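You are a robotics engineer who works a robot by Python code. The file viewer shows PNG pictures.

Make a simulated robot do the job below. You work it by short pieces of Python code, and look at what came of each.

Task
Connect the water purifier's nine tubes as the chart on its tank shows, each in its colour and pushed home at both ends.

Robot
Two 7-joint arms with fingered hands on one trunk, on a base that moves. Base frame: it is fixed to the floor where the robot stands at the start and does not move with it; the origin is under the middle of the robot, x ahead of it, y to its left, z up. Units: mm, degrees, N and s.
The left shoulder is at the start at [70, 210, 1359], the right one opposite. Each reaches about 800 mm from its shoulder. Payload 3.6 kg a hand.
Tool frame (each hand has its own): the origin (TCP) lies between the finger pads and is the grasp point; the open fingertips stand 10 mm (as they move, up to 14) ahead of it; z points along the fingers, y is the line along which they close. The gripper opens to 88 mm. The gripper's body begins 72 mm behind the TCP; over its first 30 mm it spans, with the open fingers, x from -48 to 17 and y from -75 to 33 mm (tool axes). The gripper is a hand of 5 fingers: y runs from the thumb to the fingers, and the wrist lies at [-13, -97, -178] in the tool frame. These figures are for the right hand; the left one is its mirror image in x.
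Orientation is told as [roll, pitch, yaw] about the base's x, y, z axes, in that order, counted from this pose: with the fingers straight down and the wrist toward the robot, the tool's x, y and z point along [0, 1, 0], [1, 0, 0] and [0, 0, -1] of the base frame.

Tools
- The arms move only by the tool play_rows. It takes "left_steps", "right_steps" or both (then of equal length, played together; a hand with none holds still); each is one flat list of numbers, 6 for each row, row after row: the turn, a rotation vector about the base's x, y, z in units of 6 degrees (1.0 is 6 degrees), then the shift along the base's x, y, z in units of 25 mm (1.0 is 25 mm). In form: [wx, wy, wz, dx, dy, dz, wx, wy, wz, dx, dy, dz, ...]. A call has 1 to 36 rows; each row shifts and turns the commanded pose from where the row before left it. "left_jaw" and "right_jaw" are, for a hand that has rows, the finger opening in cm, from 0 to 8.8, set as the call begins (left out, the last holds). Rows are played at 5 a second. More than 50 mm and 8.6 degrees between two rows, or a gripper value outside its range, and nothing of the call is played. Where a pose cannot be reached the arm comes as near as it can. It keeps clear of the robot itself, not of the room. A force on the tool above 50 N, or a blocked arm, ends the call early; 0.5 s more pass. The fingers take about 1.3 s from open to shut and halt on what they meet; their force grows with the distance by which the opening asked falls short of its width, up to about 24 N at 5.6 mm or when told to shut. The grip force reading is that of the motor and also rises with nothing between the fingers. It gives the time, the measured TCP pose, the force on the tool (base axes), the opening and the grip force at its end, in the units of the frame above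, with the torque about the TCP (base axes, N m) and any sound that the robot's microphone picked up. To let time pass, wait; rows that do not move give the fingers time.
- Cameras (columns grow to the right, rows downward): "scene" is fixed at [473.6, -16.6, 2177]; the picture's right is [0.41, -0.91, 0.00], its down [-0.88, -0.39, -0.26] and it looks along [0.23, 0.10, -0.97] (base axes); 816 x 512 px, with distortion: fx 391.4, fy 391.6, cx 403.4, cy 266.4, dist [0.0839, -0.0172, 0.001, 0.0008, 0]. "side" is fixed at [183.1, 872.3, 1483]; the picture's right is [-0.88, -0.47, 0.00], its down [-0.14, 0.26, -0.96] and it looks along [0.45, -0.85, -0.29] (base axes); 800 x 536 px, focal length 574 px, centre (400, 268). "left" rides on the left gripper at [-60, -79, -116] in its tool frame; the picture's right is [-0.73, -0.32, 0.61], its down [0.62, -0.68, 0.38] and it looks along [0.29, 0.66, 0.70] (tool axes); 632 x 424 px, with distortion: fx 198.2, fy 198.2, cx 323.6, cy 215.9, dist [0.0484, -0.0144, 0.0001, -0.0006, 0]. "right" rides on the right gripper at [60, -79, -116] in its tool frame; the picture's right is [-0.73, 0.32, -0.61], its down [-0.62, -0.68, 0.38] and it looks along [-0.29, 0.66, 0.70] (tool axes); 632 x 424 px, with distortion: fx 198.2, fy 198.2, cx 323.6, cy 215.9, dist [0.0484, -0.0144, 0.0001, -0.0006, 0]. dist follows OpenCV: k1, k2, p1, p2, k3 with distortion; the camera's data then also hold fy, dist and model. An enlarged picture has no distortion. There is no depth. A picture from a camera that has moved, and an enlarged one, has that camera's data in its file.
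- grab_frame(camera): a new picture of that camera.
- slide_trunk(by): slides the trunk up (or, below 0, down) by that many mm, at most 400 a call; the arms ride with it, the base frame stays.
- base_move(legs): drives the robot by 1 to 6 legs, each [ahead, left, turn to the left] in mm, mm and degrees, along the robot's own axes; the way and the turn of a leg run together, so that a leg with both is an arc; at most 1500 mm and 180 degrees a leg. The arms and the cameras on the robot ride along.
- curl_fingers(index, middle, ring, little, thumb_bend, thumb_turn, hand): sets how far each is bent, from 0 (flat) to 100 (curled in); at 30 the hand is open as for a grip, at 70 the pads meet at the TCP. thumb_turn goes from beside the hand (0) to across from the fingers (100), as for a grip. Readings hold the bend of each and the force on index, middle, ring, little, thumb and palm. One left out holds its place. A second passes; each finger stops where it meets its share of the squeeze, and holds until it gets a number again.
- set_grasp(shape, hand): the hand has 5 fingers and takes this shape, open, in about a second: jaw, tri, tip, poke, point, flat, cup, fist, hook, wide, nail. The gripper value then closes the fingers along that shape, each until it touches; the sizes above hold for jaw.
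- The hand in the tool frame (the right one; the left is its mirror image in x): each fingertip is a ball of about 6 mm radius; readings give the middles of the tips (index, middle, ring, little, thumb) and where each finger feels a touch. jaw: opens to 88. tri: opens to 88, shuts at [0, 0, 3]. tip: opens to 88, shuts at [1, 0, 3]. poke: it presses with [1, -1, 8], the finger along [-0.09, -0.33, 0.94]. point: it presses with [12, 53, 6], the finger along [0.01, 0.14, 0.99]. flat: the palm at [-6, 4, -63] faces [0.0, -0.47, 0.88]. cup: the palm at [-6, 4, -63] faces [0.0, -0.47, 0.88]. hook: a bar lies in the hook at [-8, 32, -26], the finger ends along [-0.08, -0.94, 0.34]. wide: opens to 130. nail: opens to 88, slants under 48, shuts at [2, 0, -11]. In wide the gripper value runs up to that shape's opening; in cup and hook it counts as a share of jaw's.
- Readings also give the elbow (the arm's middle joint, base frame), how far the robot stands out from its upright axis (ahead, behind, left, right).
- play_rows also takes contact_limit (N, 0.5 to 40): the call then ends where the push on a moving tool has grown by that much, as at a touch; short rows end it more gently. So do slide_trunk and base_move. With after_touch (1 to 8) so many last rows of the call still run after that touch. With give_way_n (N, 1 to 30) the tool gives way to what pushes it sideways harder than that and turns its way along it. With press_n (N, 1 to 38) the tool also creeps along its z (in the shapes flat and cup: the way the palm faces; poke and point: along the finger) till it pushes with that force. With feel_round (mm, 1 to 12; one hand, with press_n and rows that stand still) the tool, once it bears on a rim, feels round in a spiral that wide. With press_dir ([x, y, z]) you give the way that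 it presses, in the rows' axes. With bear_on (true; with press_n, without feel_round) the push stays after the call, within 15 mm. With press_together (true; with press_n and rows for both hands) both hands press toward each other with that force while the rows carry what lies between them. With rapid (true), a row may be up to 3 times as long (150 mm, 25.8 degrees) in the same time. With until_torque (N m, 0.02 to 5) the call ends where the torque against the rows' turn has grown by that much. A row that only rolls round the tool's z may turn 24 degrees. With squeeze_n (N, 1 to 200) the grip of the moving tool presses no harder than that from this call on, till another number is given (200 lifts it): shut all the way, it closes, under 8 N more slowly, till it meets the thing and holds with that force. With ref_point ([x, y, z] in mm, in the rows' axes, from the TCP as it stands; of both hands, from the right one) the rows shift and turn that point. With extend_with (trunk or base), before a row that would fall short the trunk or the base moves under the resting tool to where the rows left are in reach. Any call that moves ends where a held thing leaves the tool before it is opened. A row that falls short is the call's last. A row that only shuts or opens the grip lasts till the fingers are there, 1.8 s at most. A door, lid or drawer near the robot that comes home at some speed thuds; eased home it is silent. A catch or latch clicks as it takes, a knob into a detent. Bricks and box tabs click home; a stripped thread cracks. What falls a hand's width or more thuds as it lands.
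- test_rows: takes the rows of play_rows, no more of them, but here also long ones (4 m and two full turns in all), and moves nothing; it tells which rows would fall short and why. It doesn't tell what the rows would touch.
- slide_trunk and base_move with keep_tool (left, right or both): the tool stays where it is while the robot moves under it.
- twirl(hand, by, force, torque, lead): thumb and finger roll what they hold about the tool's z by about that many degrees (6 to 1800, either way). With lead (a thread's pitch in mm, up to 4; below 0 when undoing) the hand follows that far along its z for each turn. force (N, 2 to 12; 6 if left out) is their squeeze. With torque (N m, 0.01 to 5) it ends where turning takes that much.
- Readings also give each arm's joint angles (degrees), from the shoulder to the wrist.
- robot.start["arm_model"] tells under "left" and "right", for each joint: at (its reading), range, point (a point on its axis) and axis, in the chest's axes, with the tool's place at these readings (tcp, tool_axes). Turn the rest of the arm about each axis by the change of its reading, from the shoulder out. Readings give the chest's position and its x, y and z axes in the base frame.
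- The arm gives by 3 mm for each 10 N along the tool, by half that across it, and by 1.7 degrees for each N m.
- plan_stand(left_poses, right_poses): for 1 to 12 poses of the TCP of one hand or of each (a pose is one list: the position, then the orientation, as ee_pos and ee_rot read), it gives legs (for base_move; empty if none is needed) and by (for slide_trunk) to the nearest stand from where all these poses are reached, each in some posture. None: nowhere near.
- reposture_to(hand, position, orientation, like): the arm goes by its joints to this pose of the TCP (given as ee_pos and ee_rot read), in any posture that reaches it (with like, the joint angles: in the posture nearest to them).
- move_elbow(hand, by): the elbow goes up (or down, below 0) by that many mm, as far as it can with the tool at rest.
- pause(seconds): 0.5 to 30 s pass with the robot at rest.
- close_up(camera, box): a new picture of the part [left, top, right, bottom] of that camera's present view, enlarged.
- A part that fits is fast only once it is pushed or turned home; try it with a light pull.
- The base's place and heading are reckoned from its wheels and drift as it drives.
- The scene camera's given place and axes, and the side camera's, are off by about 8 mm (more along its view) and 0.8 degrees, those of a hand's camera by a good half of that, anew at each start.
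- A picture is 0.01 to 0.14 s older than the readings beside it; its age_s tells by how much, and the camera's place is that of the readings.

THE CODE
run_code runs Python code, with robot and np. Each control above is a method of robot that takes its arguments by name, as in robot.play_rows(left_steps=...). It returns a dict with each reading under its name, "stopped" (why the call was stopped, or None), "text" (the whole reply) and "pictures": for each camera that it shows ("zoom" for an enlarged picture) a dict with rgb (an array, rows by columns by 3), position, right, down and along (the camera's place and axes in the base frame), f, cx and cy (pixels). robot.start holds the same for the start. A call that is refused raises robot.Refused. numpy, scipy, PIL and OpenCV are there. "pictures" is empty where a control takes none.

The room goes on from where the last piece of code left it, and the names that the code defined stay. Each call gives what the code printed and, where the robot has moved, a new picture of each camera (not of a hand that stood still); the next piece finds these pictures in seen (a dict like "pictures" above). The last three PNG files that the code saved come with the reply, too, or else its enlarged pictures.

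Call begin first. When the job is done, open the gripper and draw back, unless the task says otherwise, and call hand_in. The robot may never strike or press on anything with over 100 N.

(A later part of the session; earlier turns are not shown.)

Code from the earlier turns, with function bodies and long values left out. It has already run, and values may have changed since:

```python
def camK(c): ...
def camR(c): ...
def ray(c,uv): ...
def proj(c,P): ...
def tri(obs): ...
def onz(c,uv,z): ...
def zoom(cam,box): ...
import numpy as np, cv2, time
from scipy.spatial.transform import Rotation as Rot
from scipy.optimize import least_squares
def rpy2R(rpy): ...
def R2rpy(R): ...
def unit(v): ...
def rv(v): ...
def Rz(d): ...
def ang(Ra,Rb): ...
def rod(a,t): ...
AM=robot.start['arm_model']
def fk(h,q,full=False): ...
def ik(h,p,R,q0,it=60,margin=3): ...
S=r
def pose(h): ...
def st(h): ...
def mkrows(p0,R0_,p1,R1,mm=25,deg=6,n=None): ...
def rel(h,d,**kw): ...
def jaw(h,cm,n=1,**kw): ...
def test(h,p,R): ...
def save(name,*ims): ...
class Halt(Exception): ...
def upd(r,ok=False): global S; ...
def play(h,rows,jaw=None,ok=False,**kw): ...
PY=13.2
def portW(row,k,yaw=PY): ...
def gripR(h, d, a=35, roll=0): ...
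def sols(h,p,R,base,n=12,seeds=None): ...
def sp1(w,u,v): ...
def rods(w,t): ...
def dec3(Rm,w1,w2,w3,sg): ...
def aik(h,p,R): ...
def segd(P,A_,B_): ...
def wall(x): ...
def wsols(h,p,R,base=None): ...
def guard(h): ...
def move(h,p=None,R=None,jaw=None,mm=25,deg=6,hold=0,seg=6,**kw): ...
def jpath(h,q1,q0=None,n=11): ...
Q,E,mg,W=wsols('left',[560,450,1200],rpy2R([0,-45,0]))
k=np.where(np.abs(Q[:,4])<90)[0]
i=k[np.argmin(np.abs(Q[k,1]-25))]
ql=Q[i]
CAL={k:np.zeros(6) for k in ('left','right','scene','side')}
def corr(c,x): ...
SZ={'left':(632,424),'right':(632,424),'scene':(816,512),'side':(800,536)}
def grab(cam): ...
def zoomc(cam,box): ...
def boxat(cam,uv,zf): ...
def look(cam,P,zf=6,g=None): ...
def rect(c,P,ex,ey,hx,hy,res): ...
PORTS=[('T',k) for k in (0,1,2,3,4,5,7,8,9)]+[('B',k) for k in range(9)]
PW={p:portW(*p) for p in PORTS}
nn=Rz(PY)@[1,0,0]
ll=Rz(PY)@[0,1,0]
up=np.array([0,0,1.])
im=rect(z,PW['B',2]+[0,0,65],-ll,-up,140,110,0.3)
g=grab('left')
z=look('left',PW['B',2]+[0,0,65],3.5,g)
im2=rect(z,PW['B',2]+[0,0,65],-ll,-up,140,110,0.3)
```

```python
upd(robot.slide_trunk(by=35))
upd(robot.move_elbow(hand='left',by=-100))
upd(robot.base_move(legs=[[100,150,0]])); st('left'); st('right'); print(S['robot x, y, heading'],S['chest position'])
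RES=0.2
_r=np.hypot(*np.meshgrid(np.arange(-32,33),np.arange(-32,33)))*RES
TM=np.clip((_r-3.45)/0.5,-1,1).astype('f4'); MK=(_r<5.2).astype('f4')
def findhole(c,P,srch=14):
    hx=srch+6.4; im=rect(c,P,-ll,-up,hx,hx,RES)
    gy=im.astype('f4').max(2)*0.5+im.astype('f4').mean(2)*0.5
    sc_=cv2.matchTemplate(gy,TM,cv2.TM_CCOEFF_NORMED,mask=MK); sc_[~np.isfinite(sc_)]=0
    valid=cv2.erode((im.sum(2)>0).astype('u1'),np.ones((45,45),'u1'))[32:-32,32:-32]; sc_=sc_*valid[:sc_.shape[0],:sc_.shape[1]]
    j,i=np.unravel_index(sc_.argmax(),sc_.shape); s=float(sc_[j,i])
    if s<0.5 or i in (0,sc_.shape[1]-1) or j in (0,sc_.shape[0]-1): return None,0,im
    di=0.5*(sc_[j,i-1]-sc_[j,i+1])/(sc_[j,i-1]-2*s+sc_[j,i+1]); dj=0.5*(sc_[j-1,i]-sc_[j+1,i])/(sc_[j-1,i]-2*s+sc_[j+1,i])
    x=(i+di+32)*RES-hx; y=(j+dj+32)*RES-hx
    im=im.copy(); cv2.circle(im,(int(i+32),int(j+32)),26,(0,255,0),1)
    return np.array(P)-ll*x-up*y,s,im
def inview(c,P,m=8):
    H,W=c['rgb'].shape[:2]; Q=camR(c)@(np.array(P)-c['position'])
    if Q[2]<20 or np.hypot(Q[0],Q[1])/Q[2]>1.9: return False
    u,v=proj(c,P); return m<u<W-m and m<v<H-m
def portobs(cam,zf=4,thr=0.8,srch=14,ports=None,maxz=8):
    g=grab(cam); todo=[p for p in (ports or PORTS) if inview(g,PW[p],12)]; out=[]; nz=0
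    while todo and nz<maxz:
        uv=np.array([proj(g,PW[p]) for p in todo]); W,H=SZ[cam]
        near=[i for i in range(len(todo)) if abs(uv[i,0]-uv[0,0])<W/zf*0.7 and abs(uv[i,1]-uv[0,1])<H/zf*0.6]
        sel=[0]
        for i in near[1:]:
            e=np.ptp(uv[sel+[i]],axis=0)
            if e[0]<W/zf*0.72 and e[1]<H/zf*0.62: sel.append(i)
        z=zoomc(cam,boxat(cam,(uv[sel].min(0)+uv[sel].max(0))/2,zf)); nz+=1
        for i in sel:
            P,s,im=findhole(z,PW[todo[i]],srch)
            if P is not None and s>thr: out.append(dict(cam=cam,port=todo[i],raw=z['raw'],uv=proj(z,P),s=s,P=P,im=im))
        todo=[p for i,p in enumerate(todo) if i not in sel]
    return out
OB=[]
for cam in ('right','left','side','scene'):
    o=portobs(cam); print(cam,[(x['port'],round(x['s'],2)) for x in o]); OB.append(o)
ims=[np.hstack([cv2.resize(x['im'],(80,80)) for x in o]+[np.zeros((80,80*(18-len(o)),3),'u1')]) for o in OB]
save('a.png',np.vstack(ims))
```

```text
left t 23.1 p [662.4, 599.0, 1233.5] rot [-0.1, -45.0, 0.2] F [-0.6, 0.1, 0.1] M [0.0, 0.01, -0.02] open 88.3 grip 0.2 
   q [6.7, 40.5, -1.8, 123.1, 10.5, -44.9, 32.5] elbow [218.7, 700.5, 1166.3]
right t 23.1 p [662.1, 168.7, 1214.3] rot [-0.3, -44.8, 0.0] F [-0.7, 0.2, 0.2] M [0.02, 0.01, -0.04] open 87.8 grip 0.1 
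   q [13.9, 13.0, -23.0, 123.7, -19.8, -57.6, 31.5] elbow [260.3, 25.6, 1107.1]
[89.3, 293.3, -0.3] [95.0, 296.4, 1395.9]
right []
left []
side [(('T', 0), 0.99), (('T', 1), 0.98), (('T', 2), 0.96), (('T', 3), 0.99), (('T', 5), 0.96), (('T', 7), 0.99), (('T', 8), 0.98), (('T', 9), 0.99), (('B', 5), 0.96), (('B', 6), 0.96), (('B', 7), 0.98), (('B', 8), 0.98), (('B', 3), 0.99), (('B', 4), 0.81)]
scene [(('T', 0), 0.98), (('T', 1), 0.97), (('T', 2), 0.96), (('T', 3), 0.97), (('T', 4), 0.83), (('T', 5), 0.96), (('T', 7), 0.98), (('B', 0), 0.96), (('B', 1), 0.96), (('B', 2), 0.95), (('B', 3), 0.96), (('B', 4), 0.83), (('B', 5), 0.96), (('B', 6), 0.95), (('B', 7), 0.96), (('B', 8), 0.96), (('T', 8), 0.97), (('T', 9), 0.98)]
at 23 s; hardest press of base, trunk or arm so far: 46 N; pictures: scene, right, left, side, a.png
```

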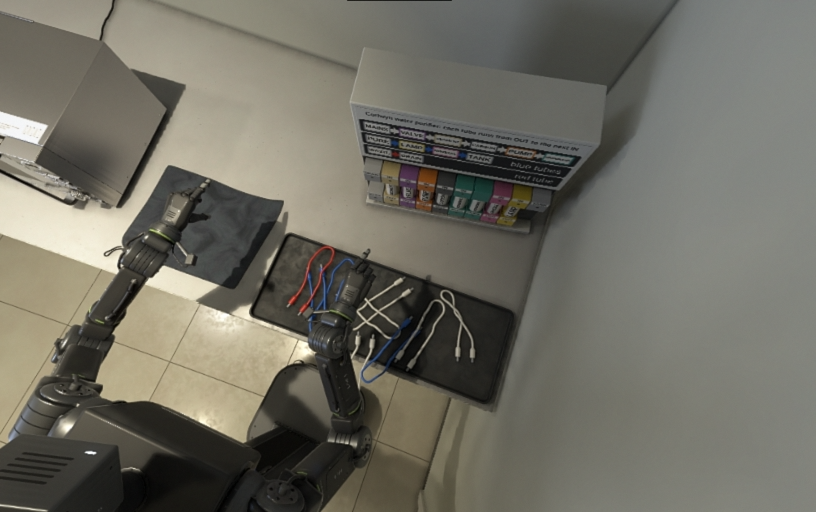

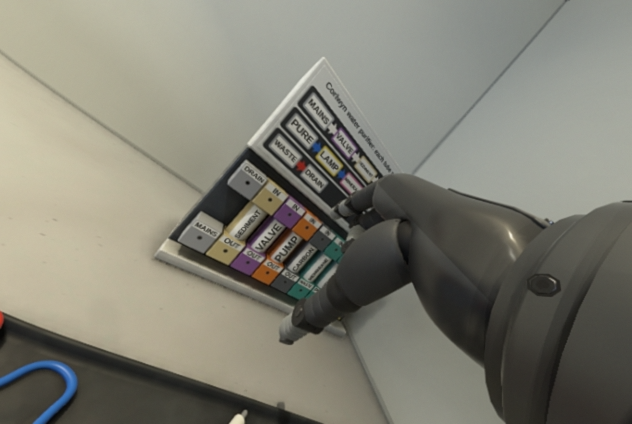

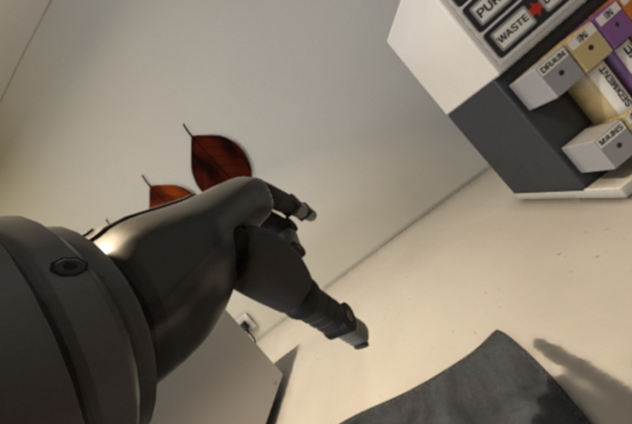

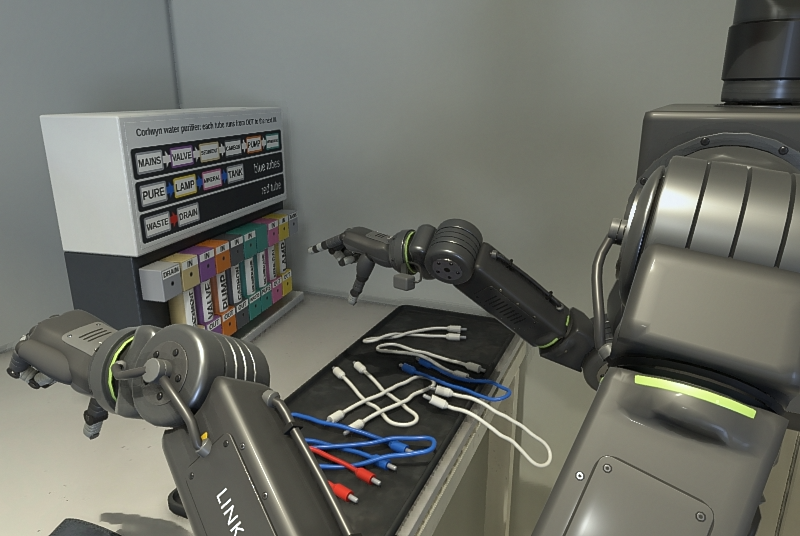

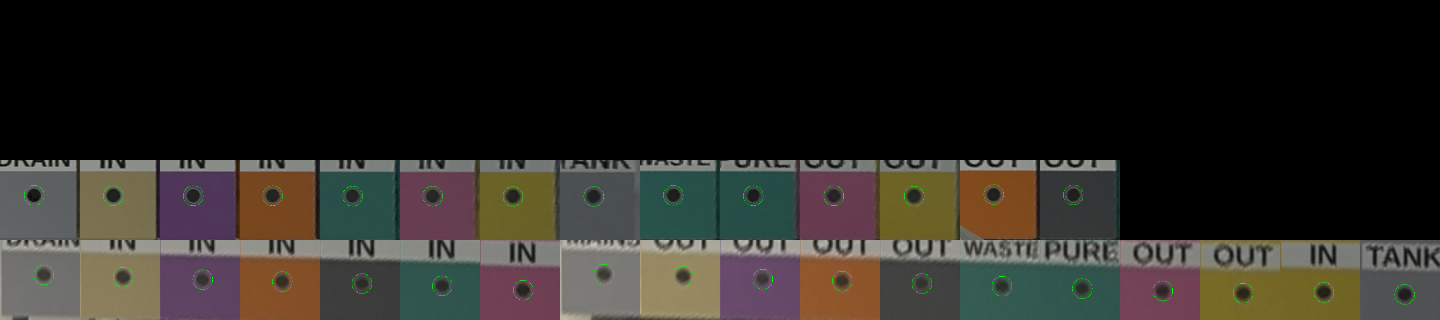

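```python
FIXOB=OB[2]+OB[3]
OB=[]
for cam in ('right','left'):
    o=portobs(cam,zf=3,srch=26); print(cam,[(x['port'],round(x['s'],2),(x['P']-PW[x['port']]).round(1)) for x in o]); OB.append(o)
g=grab('right'); z=look('right',PW['B',2]+[0,0,65],2.5,g)
im=rect(z,PW['B',2]+[0,0,65],-ll,-up,140,110,0.5)
save('a.png',im)
```

```text
right [(('T', 0), 0.99, array([  3.2, -13.5,  -9.1])), (('T', 1), 0.98, array([  3.2, -13.7,  -9.1])), (('T', 2), 0.99, array([  3.3, -14.2,  -9.2])), (('T', 3), 0.99, array([  3.5, -14.9,  -9.2])), (('T', 4), 0.92, array([  3.7, -15.7,  -9.2])), (('T', 5), 0.98, array([  3.9, -16.7,  -9.2])), (('B', 0), 0.99, array([  3.2, -13.7, -11.2])), (('B', 1), 0.98, array([  3.3, -14.1, -11.4])), (('B', 2), 0.98, array([  3.5, -14.7, -11.8])), (('B', 3), 0.99, array([  3.7, -15.6, -12.1])), (('B', 4), 0.92, array([  3.9, -16.6, -12.3])), (('B', 5), 0.98, array([  4.2, -17.7, -12.6]))]
left [(('T', 0), 0.99, array([  4.9, -20.7,  -9.7])), (('T', 1), 0.96, array([  5.3, -22.8,  -9.9])), (('B', 0), 0.99, array([  5. , -21.3, -13.5]))]
at 23 s; hardest press of base, trunk or arm so far: 46 N; pictures: a.png
```

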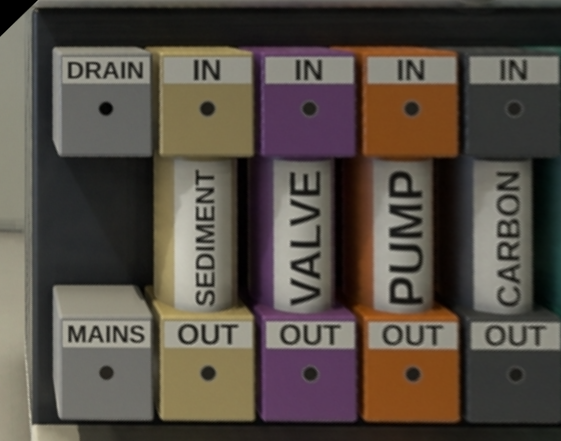

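```python
for p in PW: PW[p]=PW[p]+np.array([3,-14,-10])
HS=[((0,30,0),9),((0,-30,0),9),((0,0,0),8),((-36,30,-38),10),((-30,-7,-52),8),((10,45,-35),10),((-38,30,-65),14),((8,30,-70),14),((5,-45,-50),12),((-13,-50,-115),45),((-13,-97,-178),55),((60,-79,-116),22)]
def spheres(h,p,R):
    sg=np.array([1 if h=='right' else -1,1,1]); return [(p+R@(np.array(c)*sg),r) for c,r in HS]
def clear(h,p,R,E,W):
    sp=spheres(h,p,R)+[(E+(W-E)*t,60 if t==0 else 48) for t in (0,.25,.5,.75)]
    o=PW['B',0]; tb=1e3; pu=1e3; wl=1e3; arm=1e3
    for i,(c,r) in enumerate(sp):
        wl=min(wl,c[1]-r-wall(c[0]))
        if c[0]+r>425:
            if i>=9: arm=min(arm,c[2]-r-990)
            else: tb=min(tb,c[2]-r-990)
        d=c-o; s,l=d@nn,d@ll
        if -520-r<l<45+r and c[2]-r<1480: pu=min(pu,(0 if c[2]-r<1215 else 30)-s-r)
    return np.array([tb,arm,pu,wl])
def predict(h,way):
    c=np.array(S['chest position']); Rb=np.array(S['chest axes']).T; q=np.array(S[h+'_joint angles']); mn=np.full(4,1e3); mg=1e3
    for p,R in way:
        q,e=ik(h,Rb.T@(p-c),Rb.T@R,q,30,1); pts=fk(h,q,True)[2]@Rb.T+c
        mn=np.minimum(mn,clear(h,p,R,pts[3],pts[5])); rg=AM[h]['rg']; mg=min(mg,np.minimum(q-rg[:,0],rg[:,1]-q).min())
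    return mn,mg,q,pts[3]
def wayof(p0,R0_,p,R,n):
    w=Rot.from_matrix(R@R0_.T).as_rotvec(); return [(p0+(p-p0)*t,rv(w*t)@R0_) for t in np.arange(1,n+1)/n]
def guard(h):
    p,R=pose(h); E=np.array(S[h+'_elbow']); W=p+R@np.array([-13 if h=='right' else 13,-97,-178]); c=clear(h,p,R,E,W)
    if c[1]<18 or c[3]<25: raise Halt('guard %s'%c)
def move(h,p=None,R=None,jaw=None,mm=25,deg=6,hold=0,seg=6,lim=(-8,25,0,35),dry=False,**kw):
    p0,R0_=pose(h)
    p=p0 if p is None else np.array(p,float); R=R0_ if R is None else R
    rows=mkrows(p0,R0_,p,R,mm,deg)
    mn,mg,q,E=predict(h,wayof(p0,R0_,p,R,min(len(rows),20)))
    if dry: print('clear',mn,'margin %.0f'%mg,q,E,test(h,p,R).split('\n')[0]); return
    if (mn<np.array(lim)).any(): raise Halt('predicted clearance %s elbow %s'%(mn,E))
    if np.linalg.norm(p-p0)>20 or ang(R,R0_)>5:
        t=test(h,p,R)
        if 'every row is in reach' not in t: print(t.split('\n')[0]); raise Halt('test')
    rows=rows+[[0]*6]*hold
    for i in range(0,len(rows),seg):
        r=play(h,rows[i:i+seg],jaw if i==0 else None,**kw); guard(h)
        if r.get('stopped'): break
    p1,R1=pose(h); e=np.linalg.norm(p1-p); ea=ang(R1,R)
    if e>3 or ea>1.5: print('  off target by %.1f mm %.1f deg'%(e,ea),p1-p)
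    return r
def blank(): save('a.png',np.zeros((8,8,3),'u1'))
def settle(h,t=0.6): upd(robot.pause(seconds=t))
CO=[]
def calview(h):
    settle(h); o=portobs(h,zf=4,srch=16)
    for x in o: x['view']=len(CO); x['tcp']=pose(h)
    CO.append(o); print(h,'view',len(CO)-1,len(o),'holes', S[h+'_elbow'],S['chest position'])
calview('right')
for p,R in [([720,100,1190],rpy2R([0,-45,-20])),([760,60,1170],gripR('right',nn,45,25)),([760,130,1230],gripR('right',nn,50,60)),([740,0,1130],gripR('right',nn,38,0))]:
    try: move('right',p,R,lim=(60,40,40,50)); calview('right')
    except Halt as e: print('halt',e); break
blank()
```

```text
right view 0 11 holes [260.3, 27.3, 1108.5] [95.1, 295.3, 1394.8]
right view 1 18 holes [297.0, 27.5, 1122.8] [95.2, 294.9, 1395.2]
right hand would fall short: row 12 (row 12: the arm would meet the robot's body; short by 3.0 mm and 5.0 degrees; another posture of the arm reaches the last pose; with extend_with the robot looks for a place from which the rows are in reach)
halt test
at 26 s; hardest press of base, trunk or arm so far: 46 N; pictures: scene, right, side, a.png
```

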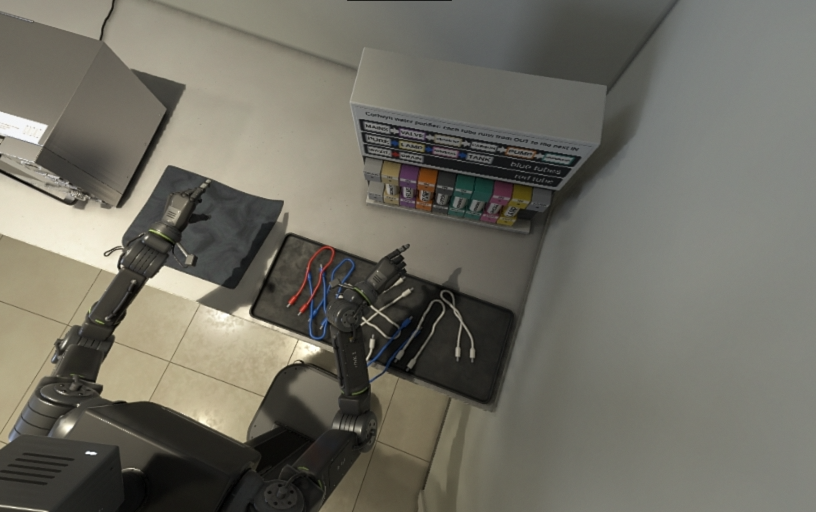

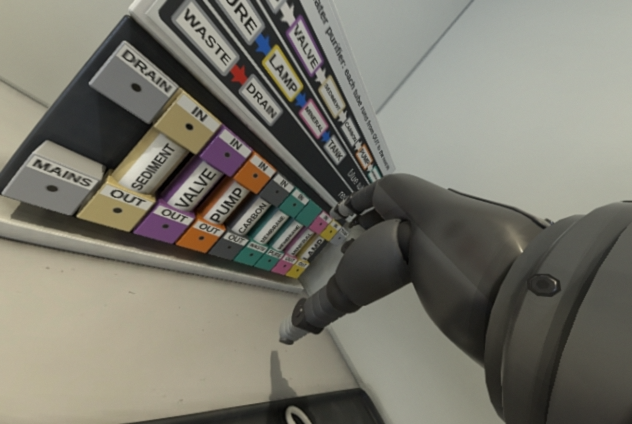

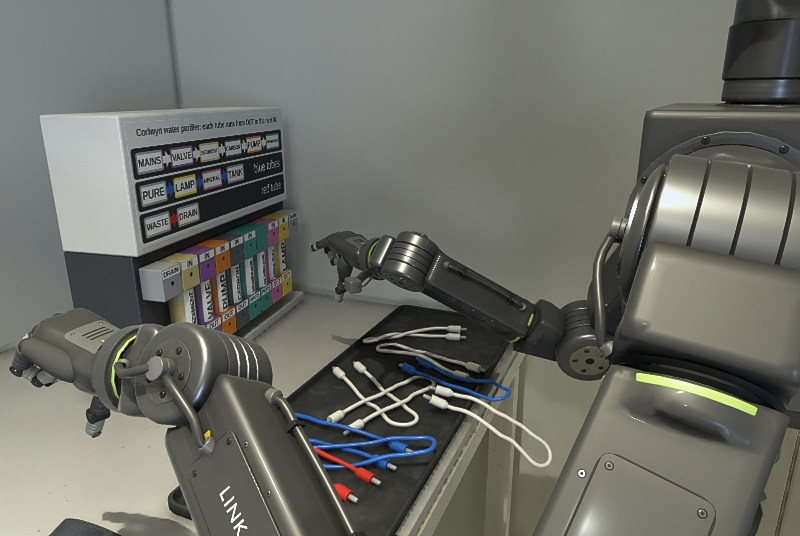

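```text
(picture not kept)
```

```python
st('right')
def lsols(h,p,R,base=None,step=3):
    Q,E,mg,W=wsols(h,p,R,base)
    for i in range(0,len(Q),step): print('  ',Q[i].round(),E[i].round(),round(mg[i]))
lsols('right',[760,60,1170],gripR('right',nn,45,25))
print('B4'); lsols('right',PW['B',4]-nn*12,gripR('right',nn,38,25),(280,300,0,1395))
```

```text
right t 25.6 p [721.5, 100.2, 1190.7] rot [0.1, -45.0, -20.1] F [-0.5, -1.1, -1.0] M [-0.01, 0.0, -0.03] open 87.8 grip 0.1 
   q [21.8, 12.3, -23.9, 106.6, -37.6, -61.8, 49.1] elbow [297.0, 27.5, 1122.8]
   [ 106.   39. -129.   90.   57.  -49.  172.] [ 411.  -92. 1447.] 0
   [  96.   43. -114.   90.   53.  -56.  166.] [ 405. -108. 1410.] 6
   [ 85.  45. -97.  90.  48. -63. 159.] [ 398. -116. 1372.] 13
   [ 74.  45. -80.  90.  42. -69. 152.] [ 391. -115. 1333.] 12
   [ 63.  42. -64.  90.  36. -75. 145.] [ 385. -106. 1294.] 6
   [ 54.  38. -49.  90.  29. -79. 138.] [ 379.  -89. 1259.] 2
   [ 113.   33. -141.   90. -119.   42.   -2.] [ 418.  -69. 1479.] 6
   [ 106.   39. -129.   90. -123.   49.   -8.] [ 411.  -92. 1447.] 18
   [  96.   43. -114.   90. -127.   56.  -14.] [ 405. -108. 1410.] 25
   [  85.   45.  -97.   90. -132.   63.  -21.] [ 398. -116. 1372.] 18
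   [  74.   45.  -80.   90. -138.   69.  -28.] [ 391. -115. 1333.] 12
   [  63.   42.  -64.   90. -144.   75.  -35.] [ 385. -106. 1294.] 6
   [  54.   38.  -49.   90. -151.   79.  -42.] [ 379.  -89. 1259.] 2
B4
   [ 31.   6.  -3.  78.  -3. -76.  98.] [ 535.   58. 1149.] 5
   [  94.   32. -134.   78.   58.  -39.  170.] [ 623.  -56. 1395.] 2
   [  87.   37. -121.   78.   54.  -45.  164.] [ 611.  -73. 1368.] 8
   [  79.   40. -106.   78.   49.  -51.  157.] [ 599.  -84. 1337.] 15
   [ 69.  41. -91.  78.  44. -57. 151.] [ 586.  -88. 1306.] 21
   [ 60.  40. -75.  78.  38. -62. 144.] [ 574.  -85. 1274.] 19
   [ 51.  37. -60.  78.  32. -66. 137.] [ 563.  -74. 1243.] 15
   [ 44.  33. -46.  78.  25. -70. 130.] [ 553.  -57. 1215.] 11
   [ 38.  27. -34.  78.  18. -73. 122.] [ 545.  -34. 1190.] 8
   [ 35.  21. -23.  78.  11. -75. 114.] [ 539.   -7. 1171.] 6
   [ 32.  14. -13.  78.   4. -76. 106.] [ 536.   24. 1157.] 5
   [ 100.   27. -147.   78. -118.   32.   -3.] [ 633.  -33. 1418.] 0
   [  94.   32. -134.   78. -122.   39.  -10.] [ 623.  -56. 1395.] 13
   [  87.   37. -121.   78. -126.   45.  -16.] [ 611.  -73. 1368.] 26
   [  79.   40. -106.   78. -131.   51.  -23.] [ 599.  -84. 1337.] 30
   [  69.   41.  -91.   78. -136.   57.  -29.] [ 586.  -88. 1306.] 24
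   [  60.   40.  -75.   78. -142.   62.  -36.] [ 574.  -85. 1274.] 19
   [  51.   37.  -60.   78. -148.   66.  -43.] [ 563.  -74. 1243.] 15
   [  44.   33.  -46.   78. -155.   70.  -50.] [ 553.  -57. 1215.] 9
   [  38.   27.  -34.   78. -162.   73.  -58.] [ 545.  -34. 1190.] 2
at 26 s; hardest press of base, trunk or arm so far: 46 N; pictures: none, as the robot has not moved
```

```python
def elbow(h,z):
    upd(robot.move_elbow(hand=h,by=float(z-S[h+'_elbow'][2]))); guard(h)
elbow('right',1330); st('right')
calview('right')
for p,R in [([760,60,1170],gripR('right',nn,45,25)),([760,100,1230],gripR('right',nn,55,55)),([740,-20,1130],gripR('right',nn,40,10)),([700,0,1200],rpy2R([0,-30,-20]))]:
    try: move('right',p,R,lim=(60,40,40,50)); calview('right'); st('right')
    except Halt as e: print('halt',e); break
blank()
```

```text
>> right hand out of reach, approached as far as the arm can: row 1
Traceback (most recent call last):
  File "code21", line 4, in <module>
    elbow('right',1330); st('right')
    ~~~~~^^^^^^^^^^^^^^
  File "code21", line 3, in elbow
    upd(robot.move_elbow(hand=h,by=float(z-S[h+'_elbow'][2]))); guard(h)
    ~~~^^^^^^^^^^^^^^^^^^^^^^^^^^^^^^^^^^^^^^^^^^^^^^^^^^^^^^^
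  File "code9", line 11, in upd
    if (r.get('stopped') and not ok) or bad: raise Halt(str(r.get('stopped')))
                                             ^^^^^^^^^^^^^^^^^^^^^^^^^^^^^^^^^
Halt: None
at 27 s; hardest press of base, trunk or arm so far: 46 N; pictures: scene, side
```

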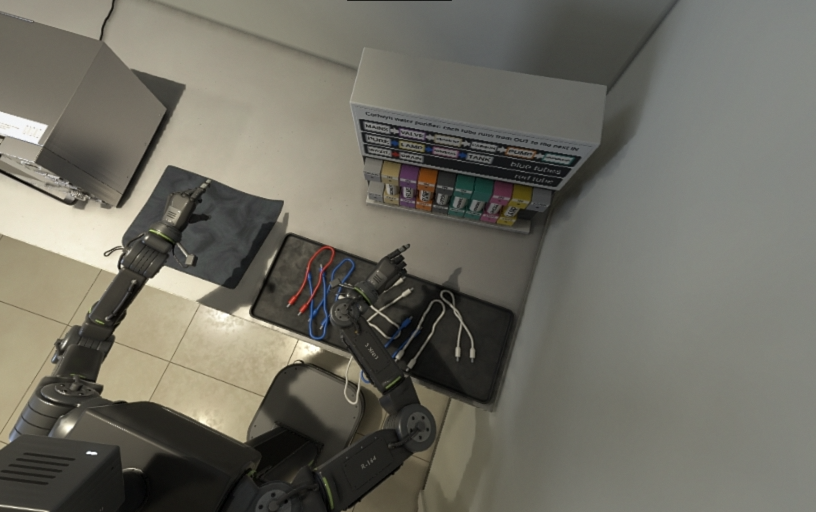

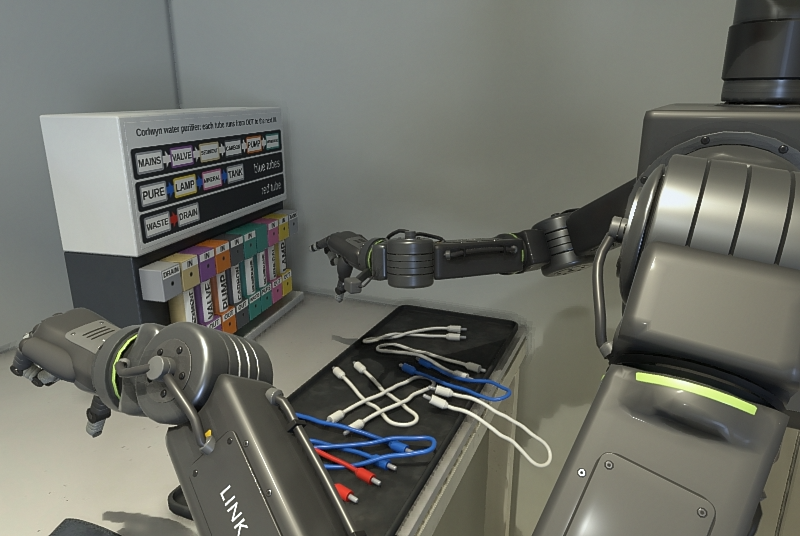

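```python
def elbow(h,z):
    try: upd(robot.move_elbow(hand=h,by=float(z-S[h+'_elbow'][2])))
    except Halt as e:
        if S.get('stopped') or 'leant' in S['text']: raise
    guard(h)
st('right')
calview('right')
move('right',[730,60,1180],gripR('right',nn,45,55),lim=(60,40,40,50)); st('right'); elbow('right',1360); st('right'); calview('right')
for p,R in [([760,60,1170],gripR('right',nn,45,25)),([760,100,1230],gripR('right',nn,55,55)),([740,-20,1130],gripR('right',nn,40,15)),([680,0,1200],rpy2R([0,-10,-10]))]:
    try: move('right',p,R,lim=(60,40,40,50)); calview('right'); st('right')
    except Halt as e: print('halt',e); break
blank()
```

```text
right t 27.1 p [721.8, 99.6, 1190.4] rot [0.1, -45.0, -20.1] F [0.1, 0.8, -0.1] M [0.0, -0.01, -0.02] open 87.9 grip 0.0 
   q [49.7, 38.2, -66.2, 106.5, -21.6, -81.0, 83.7] elbow [364.4, -87.5, 1238.4]
right view 2 18 holes [364.4, -87.5, 1238.4] [94.4, 293.5, 1395.8]
right hand would fall short: row 8, 9, 10, 11, 12, 13, 14, 15 (row 8: the arm would meet the robot's body; short by 2.0 mm and 5.0 degrees; another posture of the arm reaches the last pose; with extend_with the robot looks for a place from which the rows are in reach)
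Traceback (most recent call last):
  File "code22", line 9, in <module>
    move('right',[730,60,1180],gripR('right',nn,45,55),lim=(60,40,40,50)); st('right'); elbow('right',1360); st('right'); calview('right')
    ~~~~^^^^^^^^^^^^^^^^^^^^^^^^^^^^^^^^^^^^^^^^^^^^^^^^^^^^^^^^^^^^^^^^^
  File "code19", line 37, in move
    if 'every row is in reach' not in t: print(t.split('\n')[0]); raise Halt('test')
                                                                  ^^^^^^^^^^^^^^^^^^
Halt: test
at 28 s; hardest press of base, trunk or arm so far: 46 N; pictures: scene, side, 097_zoom.png, 098_zoom.png, 099_zoom.png
```

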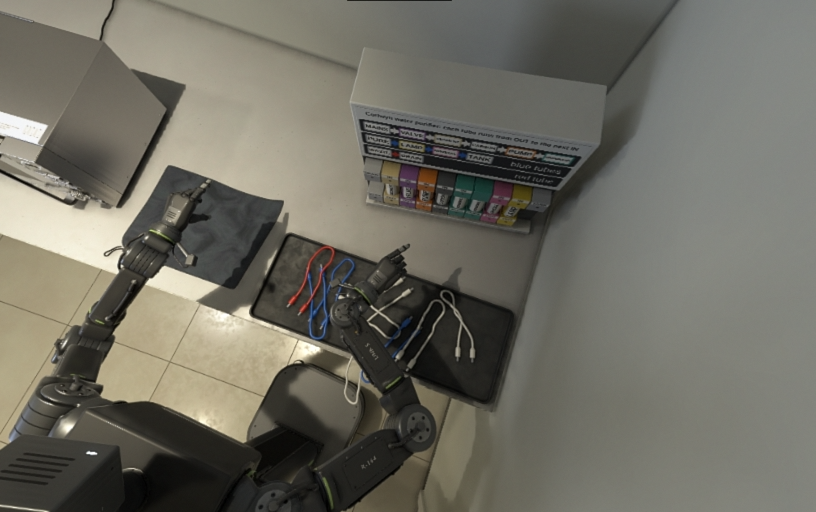

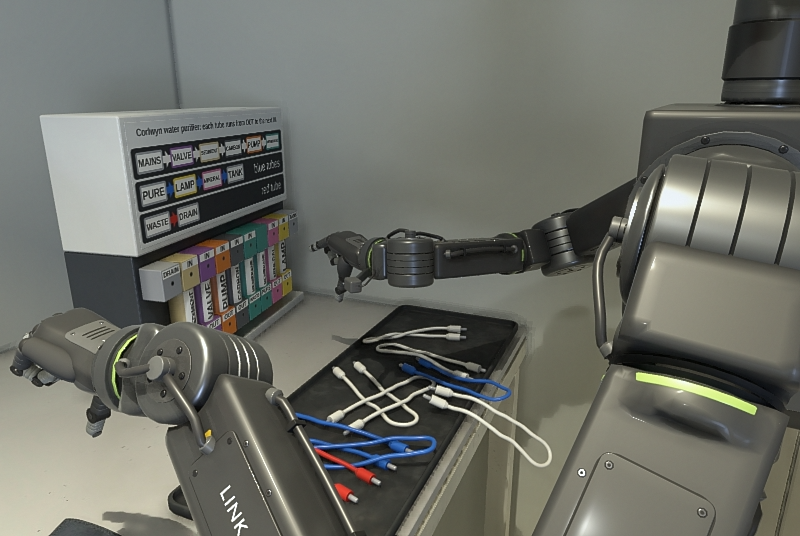

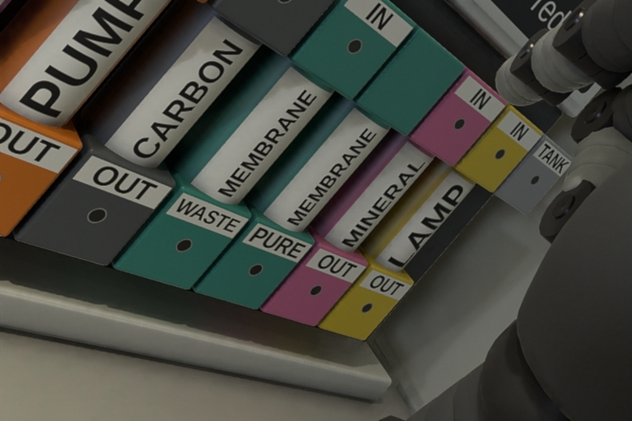

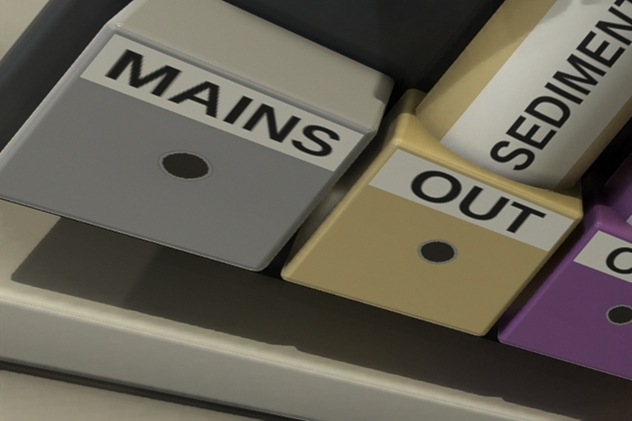

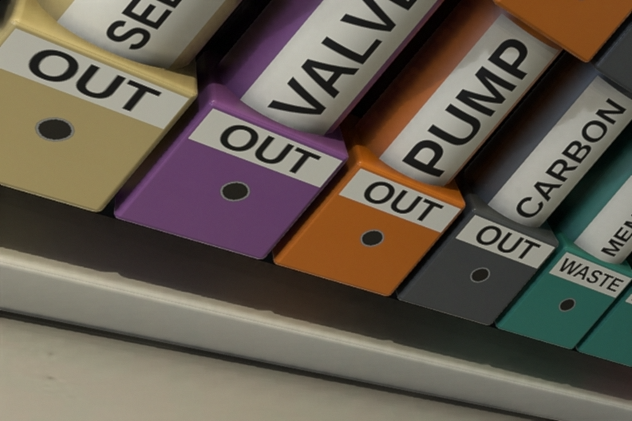

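```python
def bestq(h,p,R,zel=None,branch=-1,base=None):
    Q,E,mg,W=wsols(h,p,R,base); q0=np.array(S[h+'_joint angles'])
    k=(np.sign(Q[:,5])==branch)&(Q[:,1]<88) if branch else (Q[:,1]<88)
    if not k.any(): raise Halt('no posture')
    Q,E,mg=Q[k],E[k],mg[k]
    sc_=np.minimum(mg,30)-(0.03*np.abs(Q-q0).sum(1) if zel is None else 0.15*np.abs(E[:,2]-zel))
    i=sc_.argmax(); return Q[i],E[i],mg[i]
def jclear(h,q1,n=15):
    q0=np.array(S[h+'_joint angles']); c=np.array(S['chest position']); Rb=np.array(S['chest axes']).T; mn=np.full(4,1e3)
    for t in np.linspace(0,1,n):
        p,R,pts,ax=fk(h,q0+(q1-q0)*t,True); mn=np.minimum(mn,clear(h,Rb@p+c,Rb@R,Rb@pts[3]+c,Rb@pts[5]+c))
    return mn
def jmove(h,p,R,zel=None,branch=-1,lim=(50,40,30,50),dry=False):
    q,E,mg=bestq(h,p,R,zel,branch); mn=jclear(h,q)
    if dry: print('q',q,'E',E,'mg %.0f'%mg,'clear',mn); return
    if (mn<np.array(lim)).any(): raise Halt('joint path clearance %s'%mn)
    upd(robot.reposture_to(hand=h,position=[float(x) for x in p],orientation=[float(x) for x in R2rpy(R)],like=[float(x) for x in q])); guard(h)
blank()
jmove('right',[740,40,1180],gripR('right',nn,45,40),1370,dry=True)
jmove('right',[740,40,1180],gripR('right',nn,45,40),1370); st('right'); calview('right')
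for p,R in [([760,60,1170],gripR('right',nn,45,25)),([760,100,1230],gripR('right',nn,55,55)),([740,-20,1130],gripR('right',nn,40,15)),([680,0,1200],rpy2R([0,-10,-10]))]:
    try: move('right',p,R,lim=(60,40,40,50)); calview('right'); st('right')
    except Halt as e: print('halt',e); break
```

```text
q [ 81.91  53.57 -89.95  91.99  61.48 -56.24 152.6 ] E [ 364.69 -149.03 1366.37] mg 19 clear [147.87 187.67 182.39  99.14]
right t 30.5 p [740.0, 40.2, 1180.5] rot [44.6, 40.0, -77.0] F [-0.2, -0.4, 0.5] M [0.03, 0.01, 0.0] open 87.9 grip 0.2 
   q [78.6, 53.9, -85.1, 92.4, 60.5, -58.4, 151.1] elbow [359.4, -149.6, 1356.5]
right view 3 16 holes [359.4, -149.6, 1356.5] [93.8, 293.4, 1394.9]
right view 4 14 holes [390.3, -113.6, 1353.7] [94.0, 293.7, 1394.9]
right t 32.9 p [760.1, 60.0, 1170.1] rot [45.1, 25.0, -76.9] F [-1.0, -0.7, 0.6] M [0.02, 0.01, 0.03] open 87.9 grip 0.0 
   q [79.5, 45.7, -88.8, 90.2, 44.9, -66.2, 156.1] elbow [390.3, -113.6, 1353.7]
right view 5 15 holes [377.1, -131.0, 1355.0] [94.4, 294.5, 1394.0]
right t 35.1 p [760.6, 100.1, 1229.9] rot [55.5, 55.1, -76.5] F [0.2, -0.8, -1.7] M [0.03, -0.03, 0.01] open 87.9 grip 0.1 
   q [77.4, 49.1, -77.9, 92.9, 61.1, -56.6, 166.7] elbow [377.1, -131.0, 1355.0]
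right view 6 12 holes [363.8, -143.2, 1349.6] [93.7, 292.9, 1392.0]
right t 38.5 p [738.5, -18.9, 1129.9] rot [39.9, 14.9, -76.5] F [-0.3, 0.4, -1.0] M [-0.01, 0.01, 0.02] open 87.9 grip 0.1 
   q [78.4, 53.1, -93.9, 91.1, 40.3, -63.7, 148.9] elbow [363.8, -143.2, 1349.6]
right view 7 15 holes [327.6, -175.1, 1402.7] [93.8, 293.7, 1398.2]
right t 43.6 p [681.1, -2.5, 1200.2] rot [0.3, -10.2, -10.2] F [0.4, 0.4, -0.4] M [-0.01, 0.01, 0.03] open 87.9 grip 0.1 
   q [93.9, 62.3, -102.2, 107.8, 44.1, -58.6, 72.0] elbow [327.6, -175.1, 1402.7]
at 44 s; hardest press of base, trunk or arm so far: 46 N; pictures: scene, right, side, a.png
```

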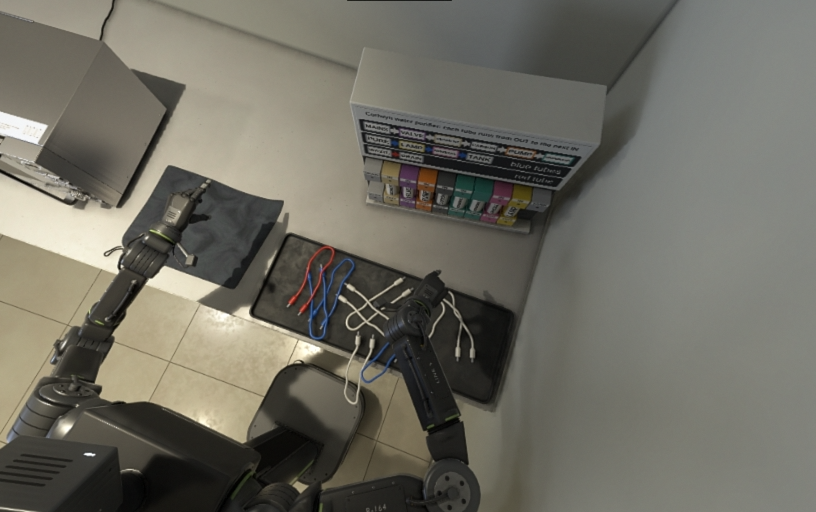

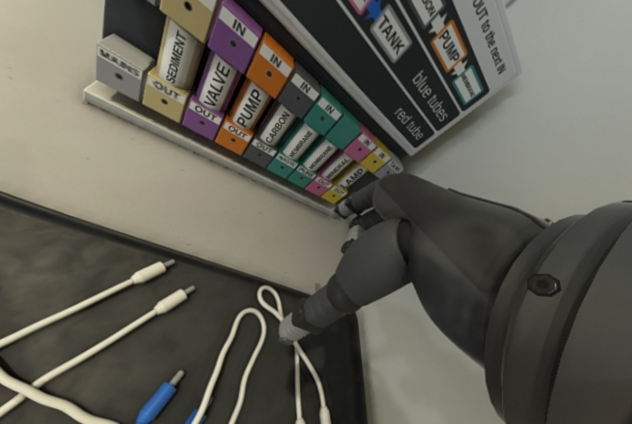

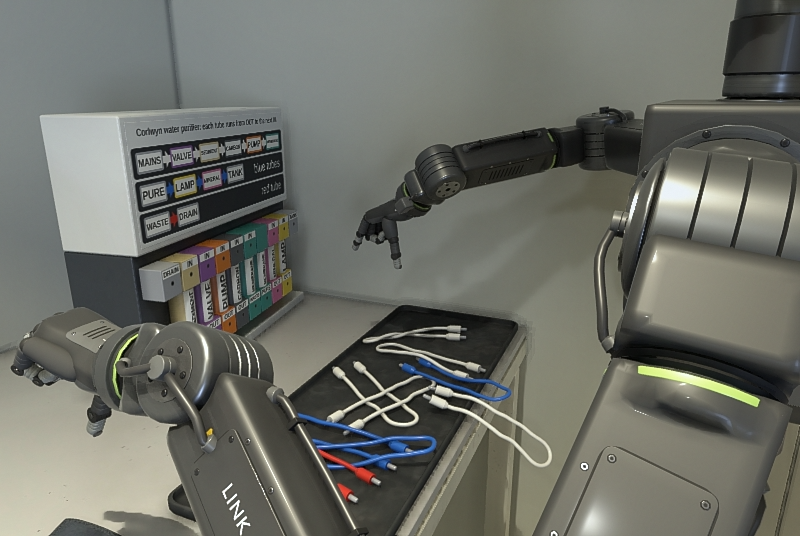

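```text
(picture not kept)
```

```python
def gridP(g,p):
    # g: x,y,z of B0, yaw, pitch of columns, row gap
    return np.array(g[:3])-(Rz(g[3])@[0,1,0])*g[4]*p[1]+np.array([0,0,g[5]*(p[0]=='T')])
def rres(c,uv,P):
    o,v=ray(c,uv); d=P-o; return (d-v*(d@v))@camR(c).T[:,:2]
def fitcal(obs,cam,g0,x0):
    def f(x):
        return np.concatenate([rres(corr(o['raw'],x[6:12]),o['uv'],gridP(x[:6],o['port'])) for o in obs]+[x[6:9]/0.01*0.3,x[9:12]/5*0.3])
    s=least_squares(f,np.r_[g0,x0],loss='soft_l1',f_scale=0.5,x_scale=[1,1,1,.1,.1,1,.002,.002,.002,1,1,1]); return s
obs=[x for o in CO for x in o]
s=fitcal(obs,'right',[*PW['B',0],13,50,130],np.zeros(6))
print(s.x[:6],np.degrees(s.x[6:9]),s.x[9:]); res=s.fun[:-6].reshape(-1,2); print('rms',res.std())
print('sd',np.sqrt(np.diag(np.linalg.inv(s.jac.T@s.jac)))*res.std())
for v in range(len(CO)):
    k=[i for i,o in enumerate(obs) if o['view']==v]; print(v,res[k].mean(0),res[k].std(0))
```

```text
[ 909.23  260.96 1057.75   12.16   50.39  131.17] [0.18 0.59 0.45] [-1.9  -1.8   0.01]
rms 0.5060277322409044
sd [0.72 0.36 0.36 0.08 0.08 0.27 0.   0.   0.   0.68 0.43 0.33]
0 [-0.59 -1.12] [0.07 0.19]
1 [0.05 0.39] [0.11 0.24]
2 [0.1  0.36] [0.11 0.24]
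3 [0.24 0.5 ] [0.16 0.12]
4 [-0.34 -0.84] [0.22 0.36]
5 [0.33 0.04] [0.22 0.26]
6 [-0.77 -0.5 ] [0.3  0.11]
7 [ 0.23 -0.08] [0.21 0.08]
at 44 s; hardest press of base, trunk or arm so far: 46 N; pictures: none, as the robot has not moved
```

```python
def fitcal2(views,g0,x0,fixgrid=False):
    nv=len(views)
    def f(x):
        r=[]
        for v,ob in enumerate(views):
            e=x[12+6*v:18+6*v]
            for o in ob: r.append(rres(corr(o['raw'],x[6:12]+e),o['uv'],gridP(x[:6],o['port']))/0.12)
            r.append(e[:3]/np.radians(0.1)); r.append(e[3:]/0.45)
        r+= [x[6:9]/0.009,x[9:12]/4]
        if fixgrid: r.append((x[4:6]-g0[4:6])/0.001)
        return np.concatenate(r)
    return least_squares(f,np.r_[g0,x0,np.zeros(6*nv)],x_scale=[1,1,1,.1,.1,1]+[.002,.002,.002,1,1,1]*(nv+1))
s=fitcal2(CO,s.x[:6],s.x[6:12])
print(s.x[:6],np.degrees(s.x[6:9]),s.x[9:12],'rms',s.fun.std()); sdv=np.sqrt(np.diag(np.linalg.inv(s.jac.T@s.jac))); print(sdv[:6],np.degrees(sdv[6:9]),sdv[9:12])
print(np.c_[np.degrees(s.x[12:].reshape(-1,6)[:,:3]),s.x[12:].reshape(-1,6)[:,3:]])
G0=s.x[:6].copy(); CAL['right']=s.x[6:12].copy()
for cam in ('side','scene'):
    ob=[o for o in FIXOB if o['cam']==cam]
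    f=lambda x: np.concatenate([rres(corr(o['raw'],x),o['uv'],gridP(G0,o['port']))/0.15 for o in ob]+[x[:3]/0.014,x[3:]/np.array([9,9,14])])
    t=least_squares(f,np.zeros(6),x_scale=[.002,.002,.002,1,1,1]); print(cam,np.degrees(t.x[:3]),t.x[3:],t.fun[:-6].std()*0.15); CAL[cam]=t.x
def setgrid(g):
    global G,PW,nn,ll,PY
    G=np.array(g); PW={p:gridP(G,p) for p in PORTS}; PY=G[3]; nn=Rz(PY)@[1,0,0]; ll=Rz(PY)@[0,1,0]
setgrid(G0)
jaw('right',1.5,n=6); settle('right'); print(S['right_fingertips'],S['right_opening'],S['right_bend'])
p,R=pose('right'); g=grab('right'); z=look('right',p,5,g); z2=look('side',p+[0,0,25],6)
def mark(c,Ps,col=(0,255,0),r=3,rad=None):
    im=c['rgb'].copy() if isinstance(c,dict) else c
    for P in Ps:
        u,v=proj(c,P); rr=r if rad is None else int(rad*c['f']/(camR(c)[2]@(P-c['position'])))
        cv2.circle(im,(int(round(u)),int(round(v))),rr,col,1,cv2.LINE_AA)
    return im
tips=[p+R@np.array(t) for t in S['right_fingertips']]
save('a.png',mark(z,tips,rad=6),mark(z2,tips,rad=6))
```

```text
[ 906.53  259.06 1059.14   12.31   50.04  130.1 ] [0.21 0.37 0.29] [ 0.11 -1.87  1.15] rms 0.4033581645644957
[1.12 0.64 0.66 0.05 0.14 0.36] [0.04 0.05 0.05] [0.66 0.31 0.7 ]
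[[-0.01  0.03  0.06 -0.07 -0.23 -0.47]
 [-0.07  0.02 -0.04  0.48  0.36 -0.19]
 [-0.07  0.02 -0.04  0.5   0.35 -0.13]
 [-0.04  0.02 -0.02  0.2   0.28 -0.08]
 [ 0.09 -0.01  0.07 -0.75 -0.42  0.54]
 [ 0.06  0.01  0.04  0.53  0.26  0.57]
 [ 0.09 -0.1  -0.07 -0.92 -0.56 -0.31]
 [-0.04  0.03  0.    0.02 -0.05  0.1 ]]
side [-0.14  0.41  0.2 ] [2.98 0.69 7.42] 0.015863009984848464
scene [-0.24  0.06  0.28] [8.3  1.29 9.  ] 0.024247552535865514
[[0.1, 13.5, 2.9], [-6.8, -2.1, -38.9], [-20.9, -6.9, -46.4], [-30.4, -7.4, -52.6], [0.6, -13.9, 3.9]] 14.1 [63.0, 93.0, 95.0, 96.0, 64.0, 100.0]
at 47 s; hardest press of base, trunk or arm so far: 46 N; pictures: scene, right, side, a.png
```

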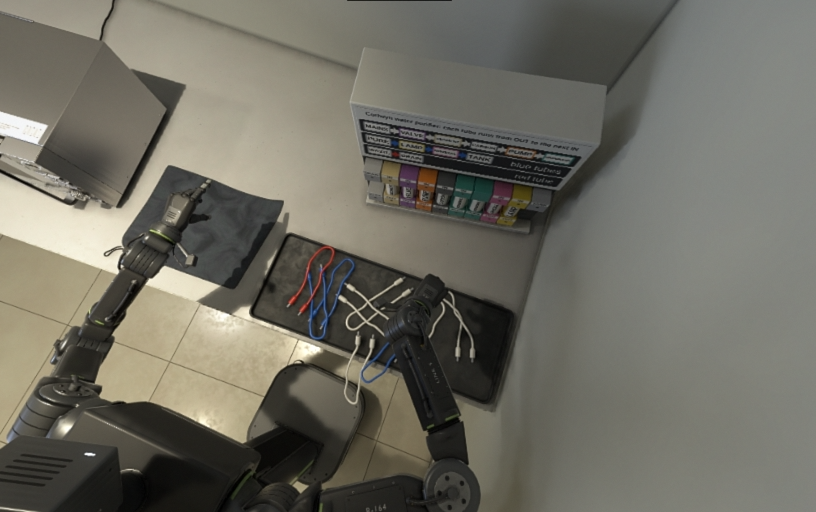

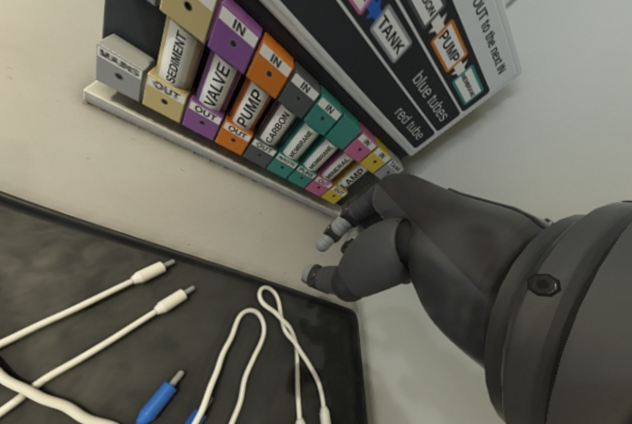

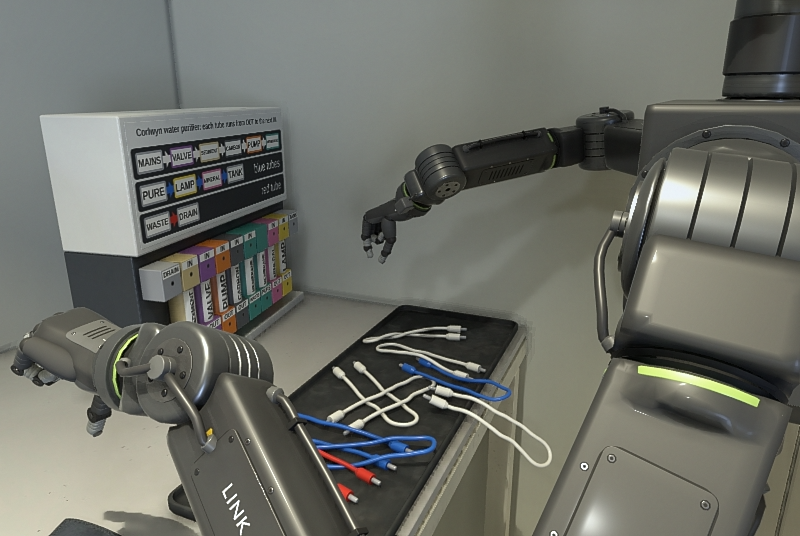

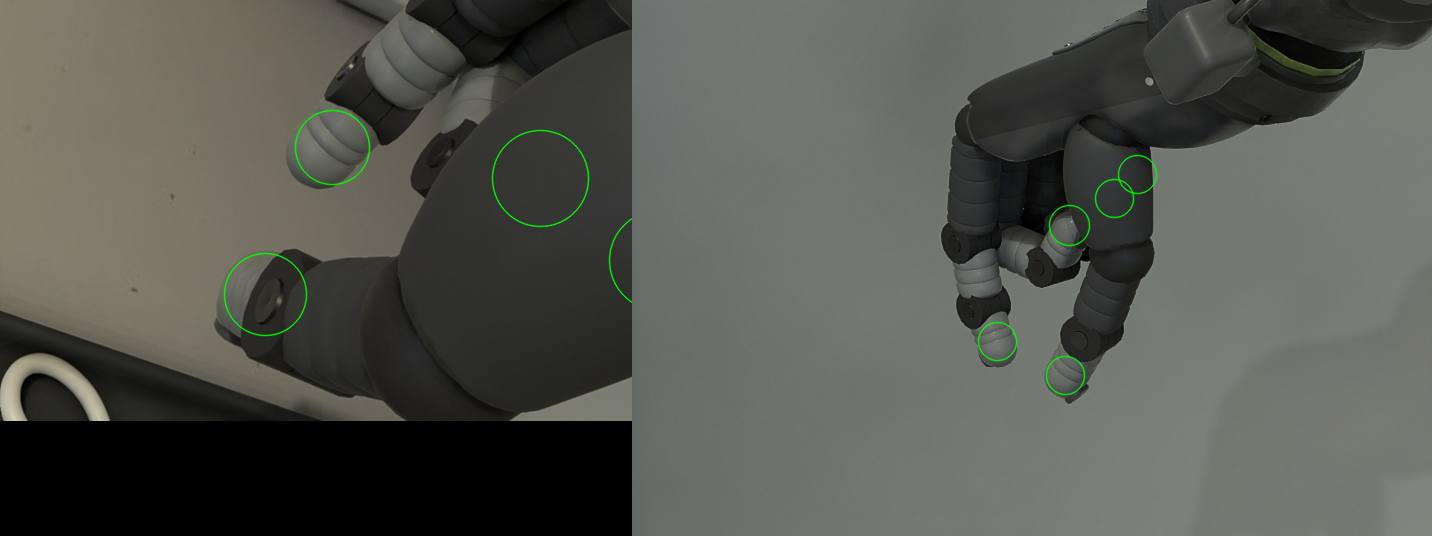

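```python
zA=zoomc('scene',[330,270,520,410]); zB=zoomc('side',[220,310,560,536])
w3a=[tri([(zA,(164,227)),(zB,(479,206))]),tri([(zA,(161,279)),(zB,(536,231))])]
w3b=[tri([(zA,(218,237)),(zB,(492,186))]),tri([(zA,(214,290)),(zB,(547,202))])]
print(w3a,w3b, tri([(zA,(582,338)),(zB,(580,50))]))
da=unit(w3a[0][0]-w3a[1][0]); print(da)
ca=w3a[0][0]-da*24
for roll in (0,15,30):
    print(roll); lsols('right',ca+[0,0,60],gripR('right',da,35,roll),step=4)
blank()
```

```text
[(array([ 519.28,  136.41, 1026.19]), [0.0, 0.0]), (array([ 482.74,  123.54, 1010.46]), [0.5, 0.5])] [(array([ 529.15,   95.05, 1018.49]), [0.6, 0.6]), (array([ 491.9 ,   81.95, 1008.9 ]), [0.5, 0.5])] (array([ 574.8 , -197.48, 1000.91]), [0.2, 0.2])
[0.87 0.31 0.38]
0
   [-28.   0. -19. 132. -51. -55. 114.] [  41.   91. 1115.] 12
   [-19.  19. -32. 132. -50. -72. 130.] [  89.   -6. 1111.] 9
   [-26.   7. -23. 132. -51. -60. 120.] [  53.   57. 1111.] 12
   [-14.  25. -37. 132. 132.  78. -45.] [ 112.  -34. 1116.] 3
   [-22.  13. -27. 132. 129.  66. -55.] [  70.   25. 1109.] 12
15
   [-27.   2. -12. 137. -24. -57. 105.] [  45.   77. 1113.] 7
   [-10.  39. -38. 137. -27. -76. 146.] [ 140.  -96. 1147.] 5
   [-19.  26. -26. 137. -28. -69. 132.] [  94.  -42. 1124.] 7
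   [-25.  13. -17. 137. -27. -62. 117.] [  61.   23. 1113.] 7
   [  0.  46. -50. 137. 155.  81. -24.] [ 181. -126. 1170.] 0
   [-13.  36. -34. 137. 153.  74. -38.] [ 128.  -83. 1140.] 7
   [-21.  23. -24. 137. 152.  67. -52.] [  85.  -26. 1120.] 7
   [-26.   9. -16. 137. 154.  60. -67.] [  54.   41. 1112.] 7
30
   [-25.   4.  -3. 138.   2. -61.  98.] [  56.   61. 1109.] 6
   [  80.   56. -135.  138.  -11.  -74. -150.] [ 343. -162. 1345.] 6
   [  55.   64. -106.  138.  -12.  -71. -165.] [ 288. -181. 1298.] 6
   [ -2.  55. -43. 138.  -9. -65. 163.] [ 176. -158. 1205.] 6
   [-14.  43. -27. 138.  -7. -63. 146.] [ 128. -117. 1165.] 6
   [-21.  29. -16. 138.  -4. -62. 129.] [  90.  -61. 1134.] 6
   [-24.  15.  -8. 138.  -1. -61. 111.] [  64.    6. 1115.] 6
at 47 s; hardest press of base, trunk or arm so far: 46 N; pictures: a.png
```

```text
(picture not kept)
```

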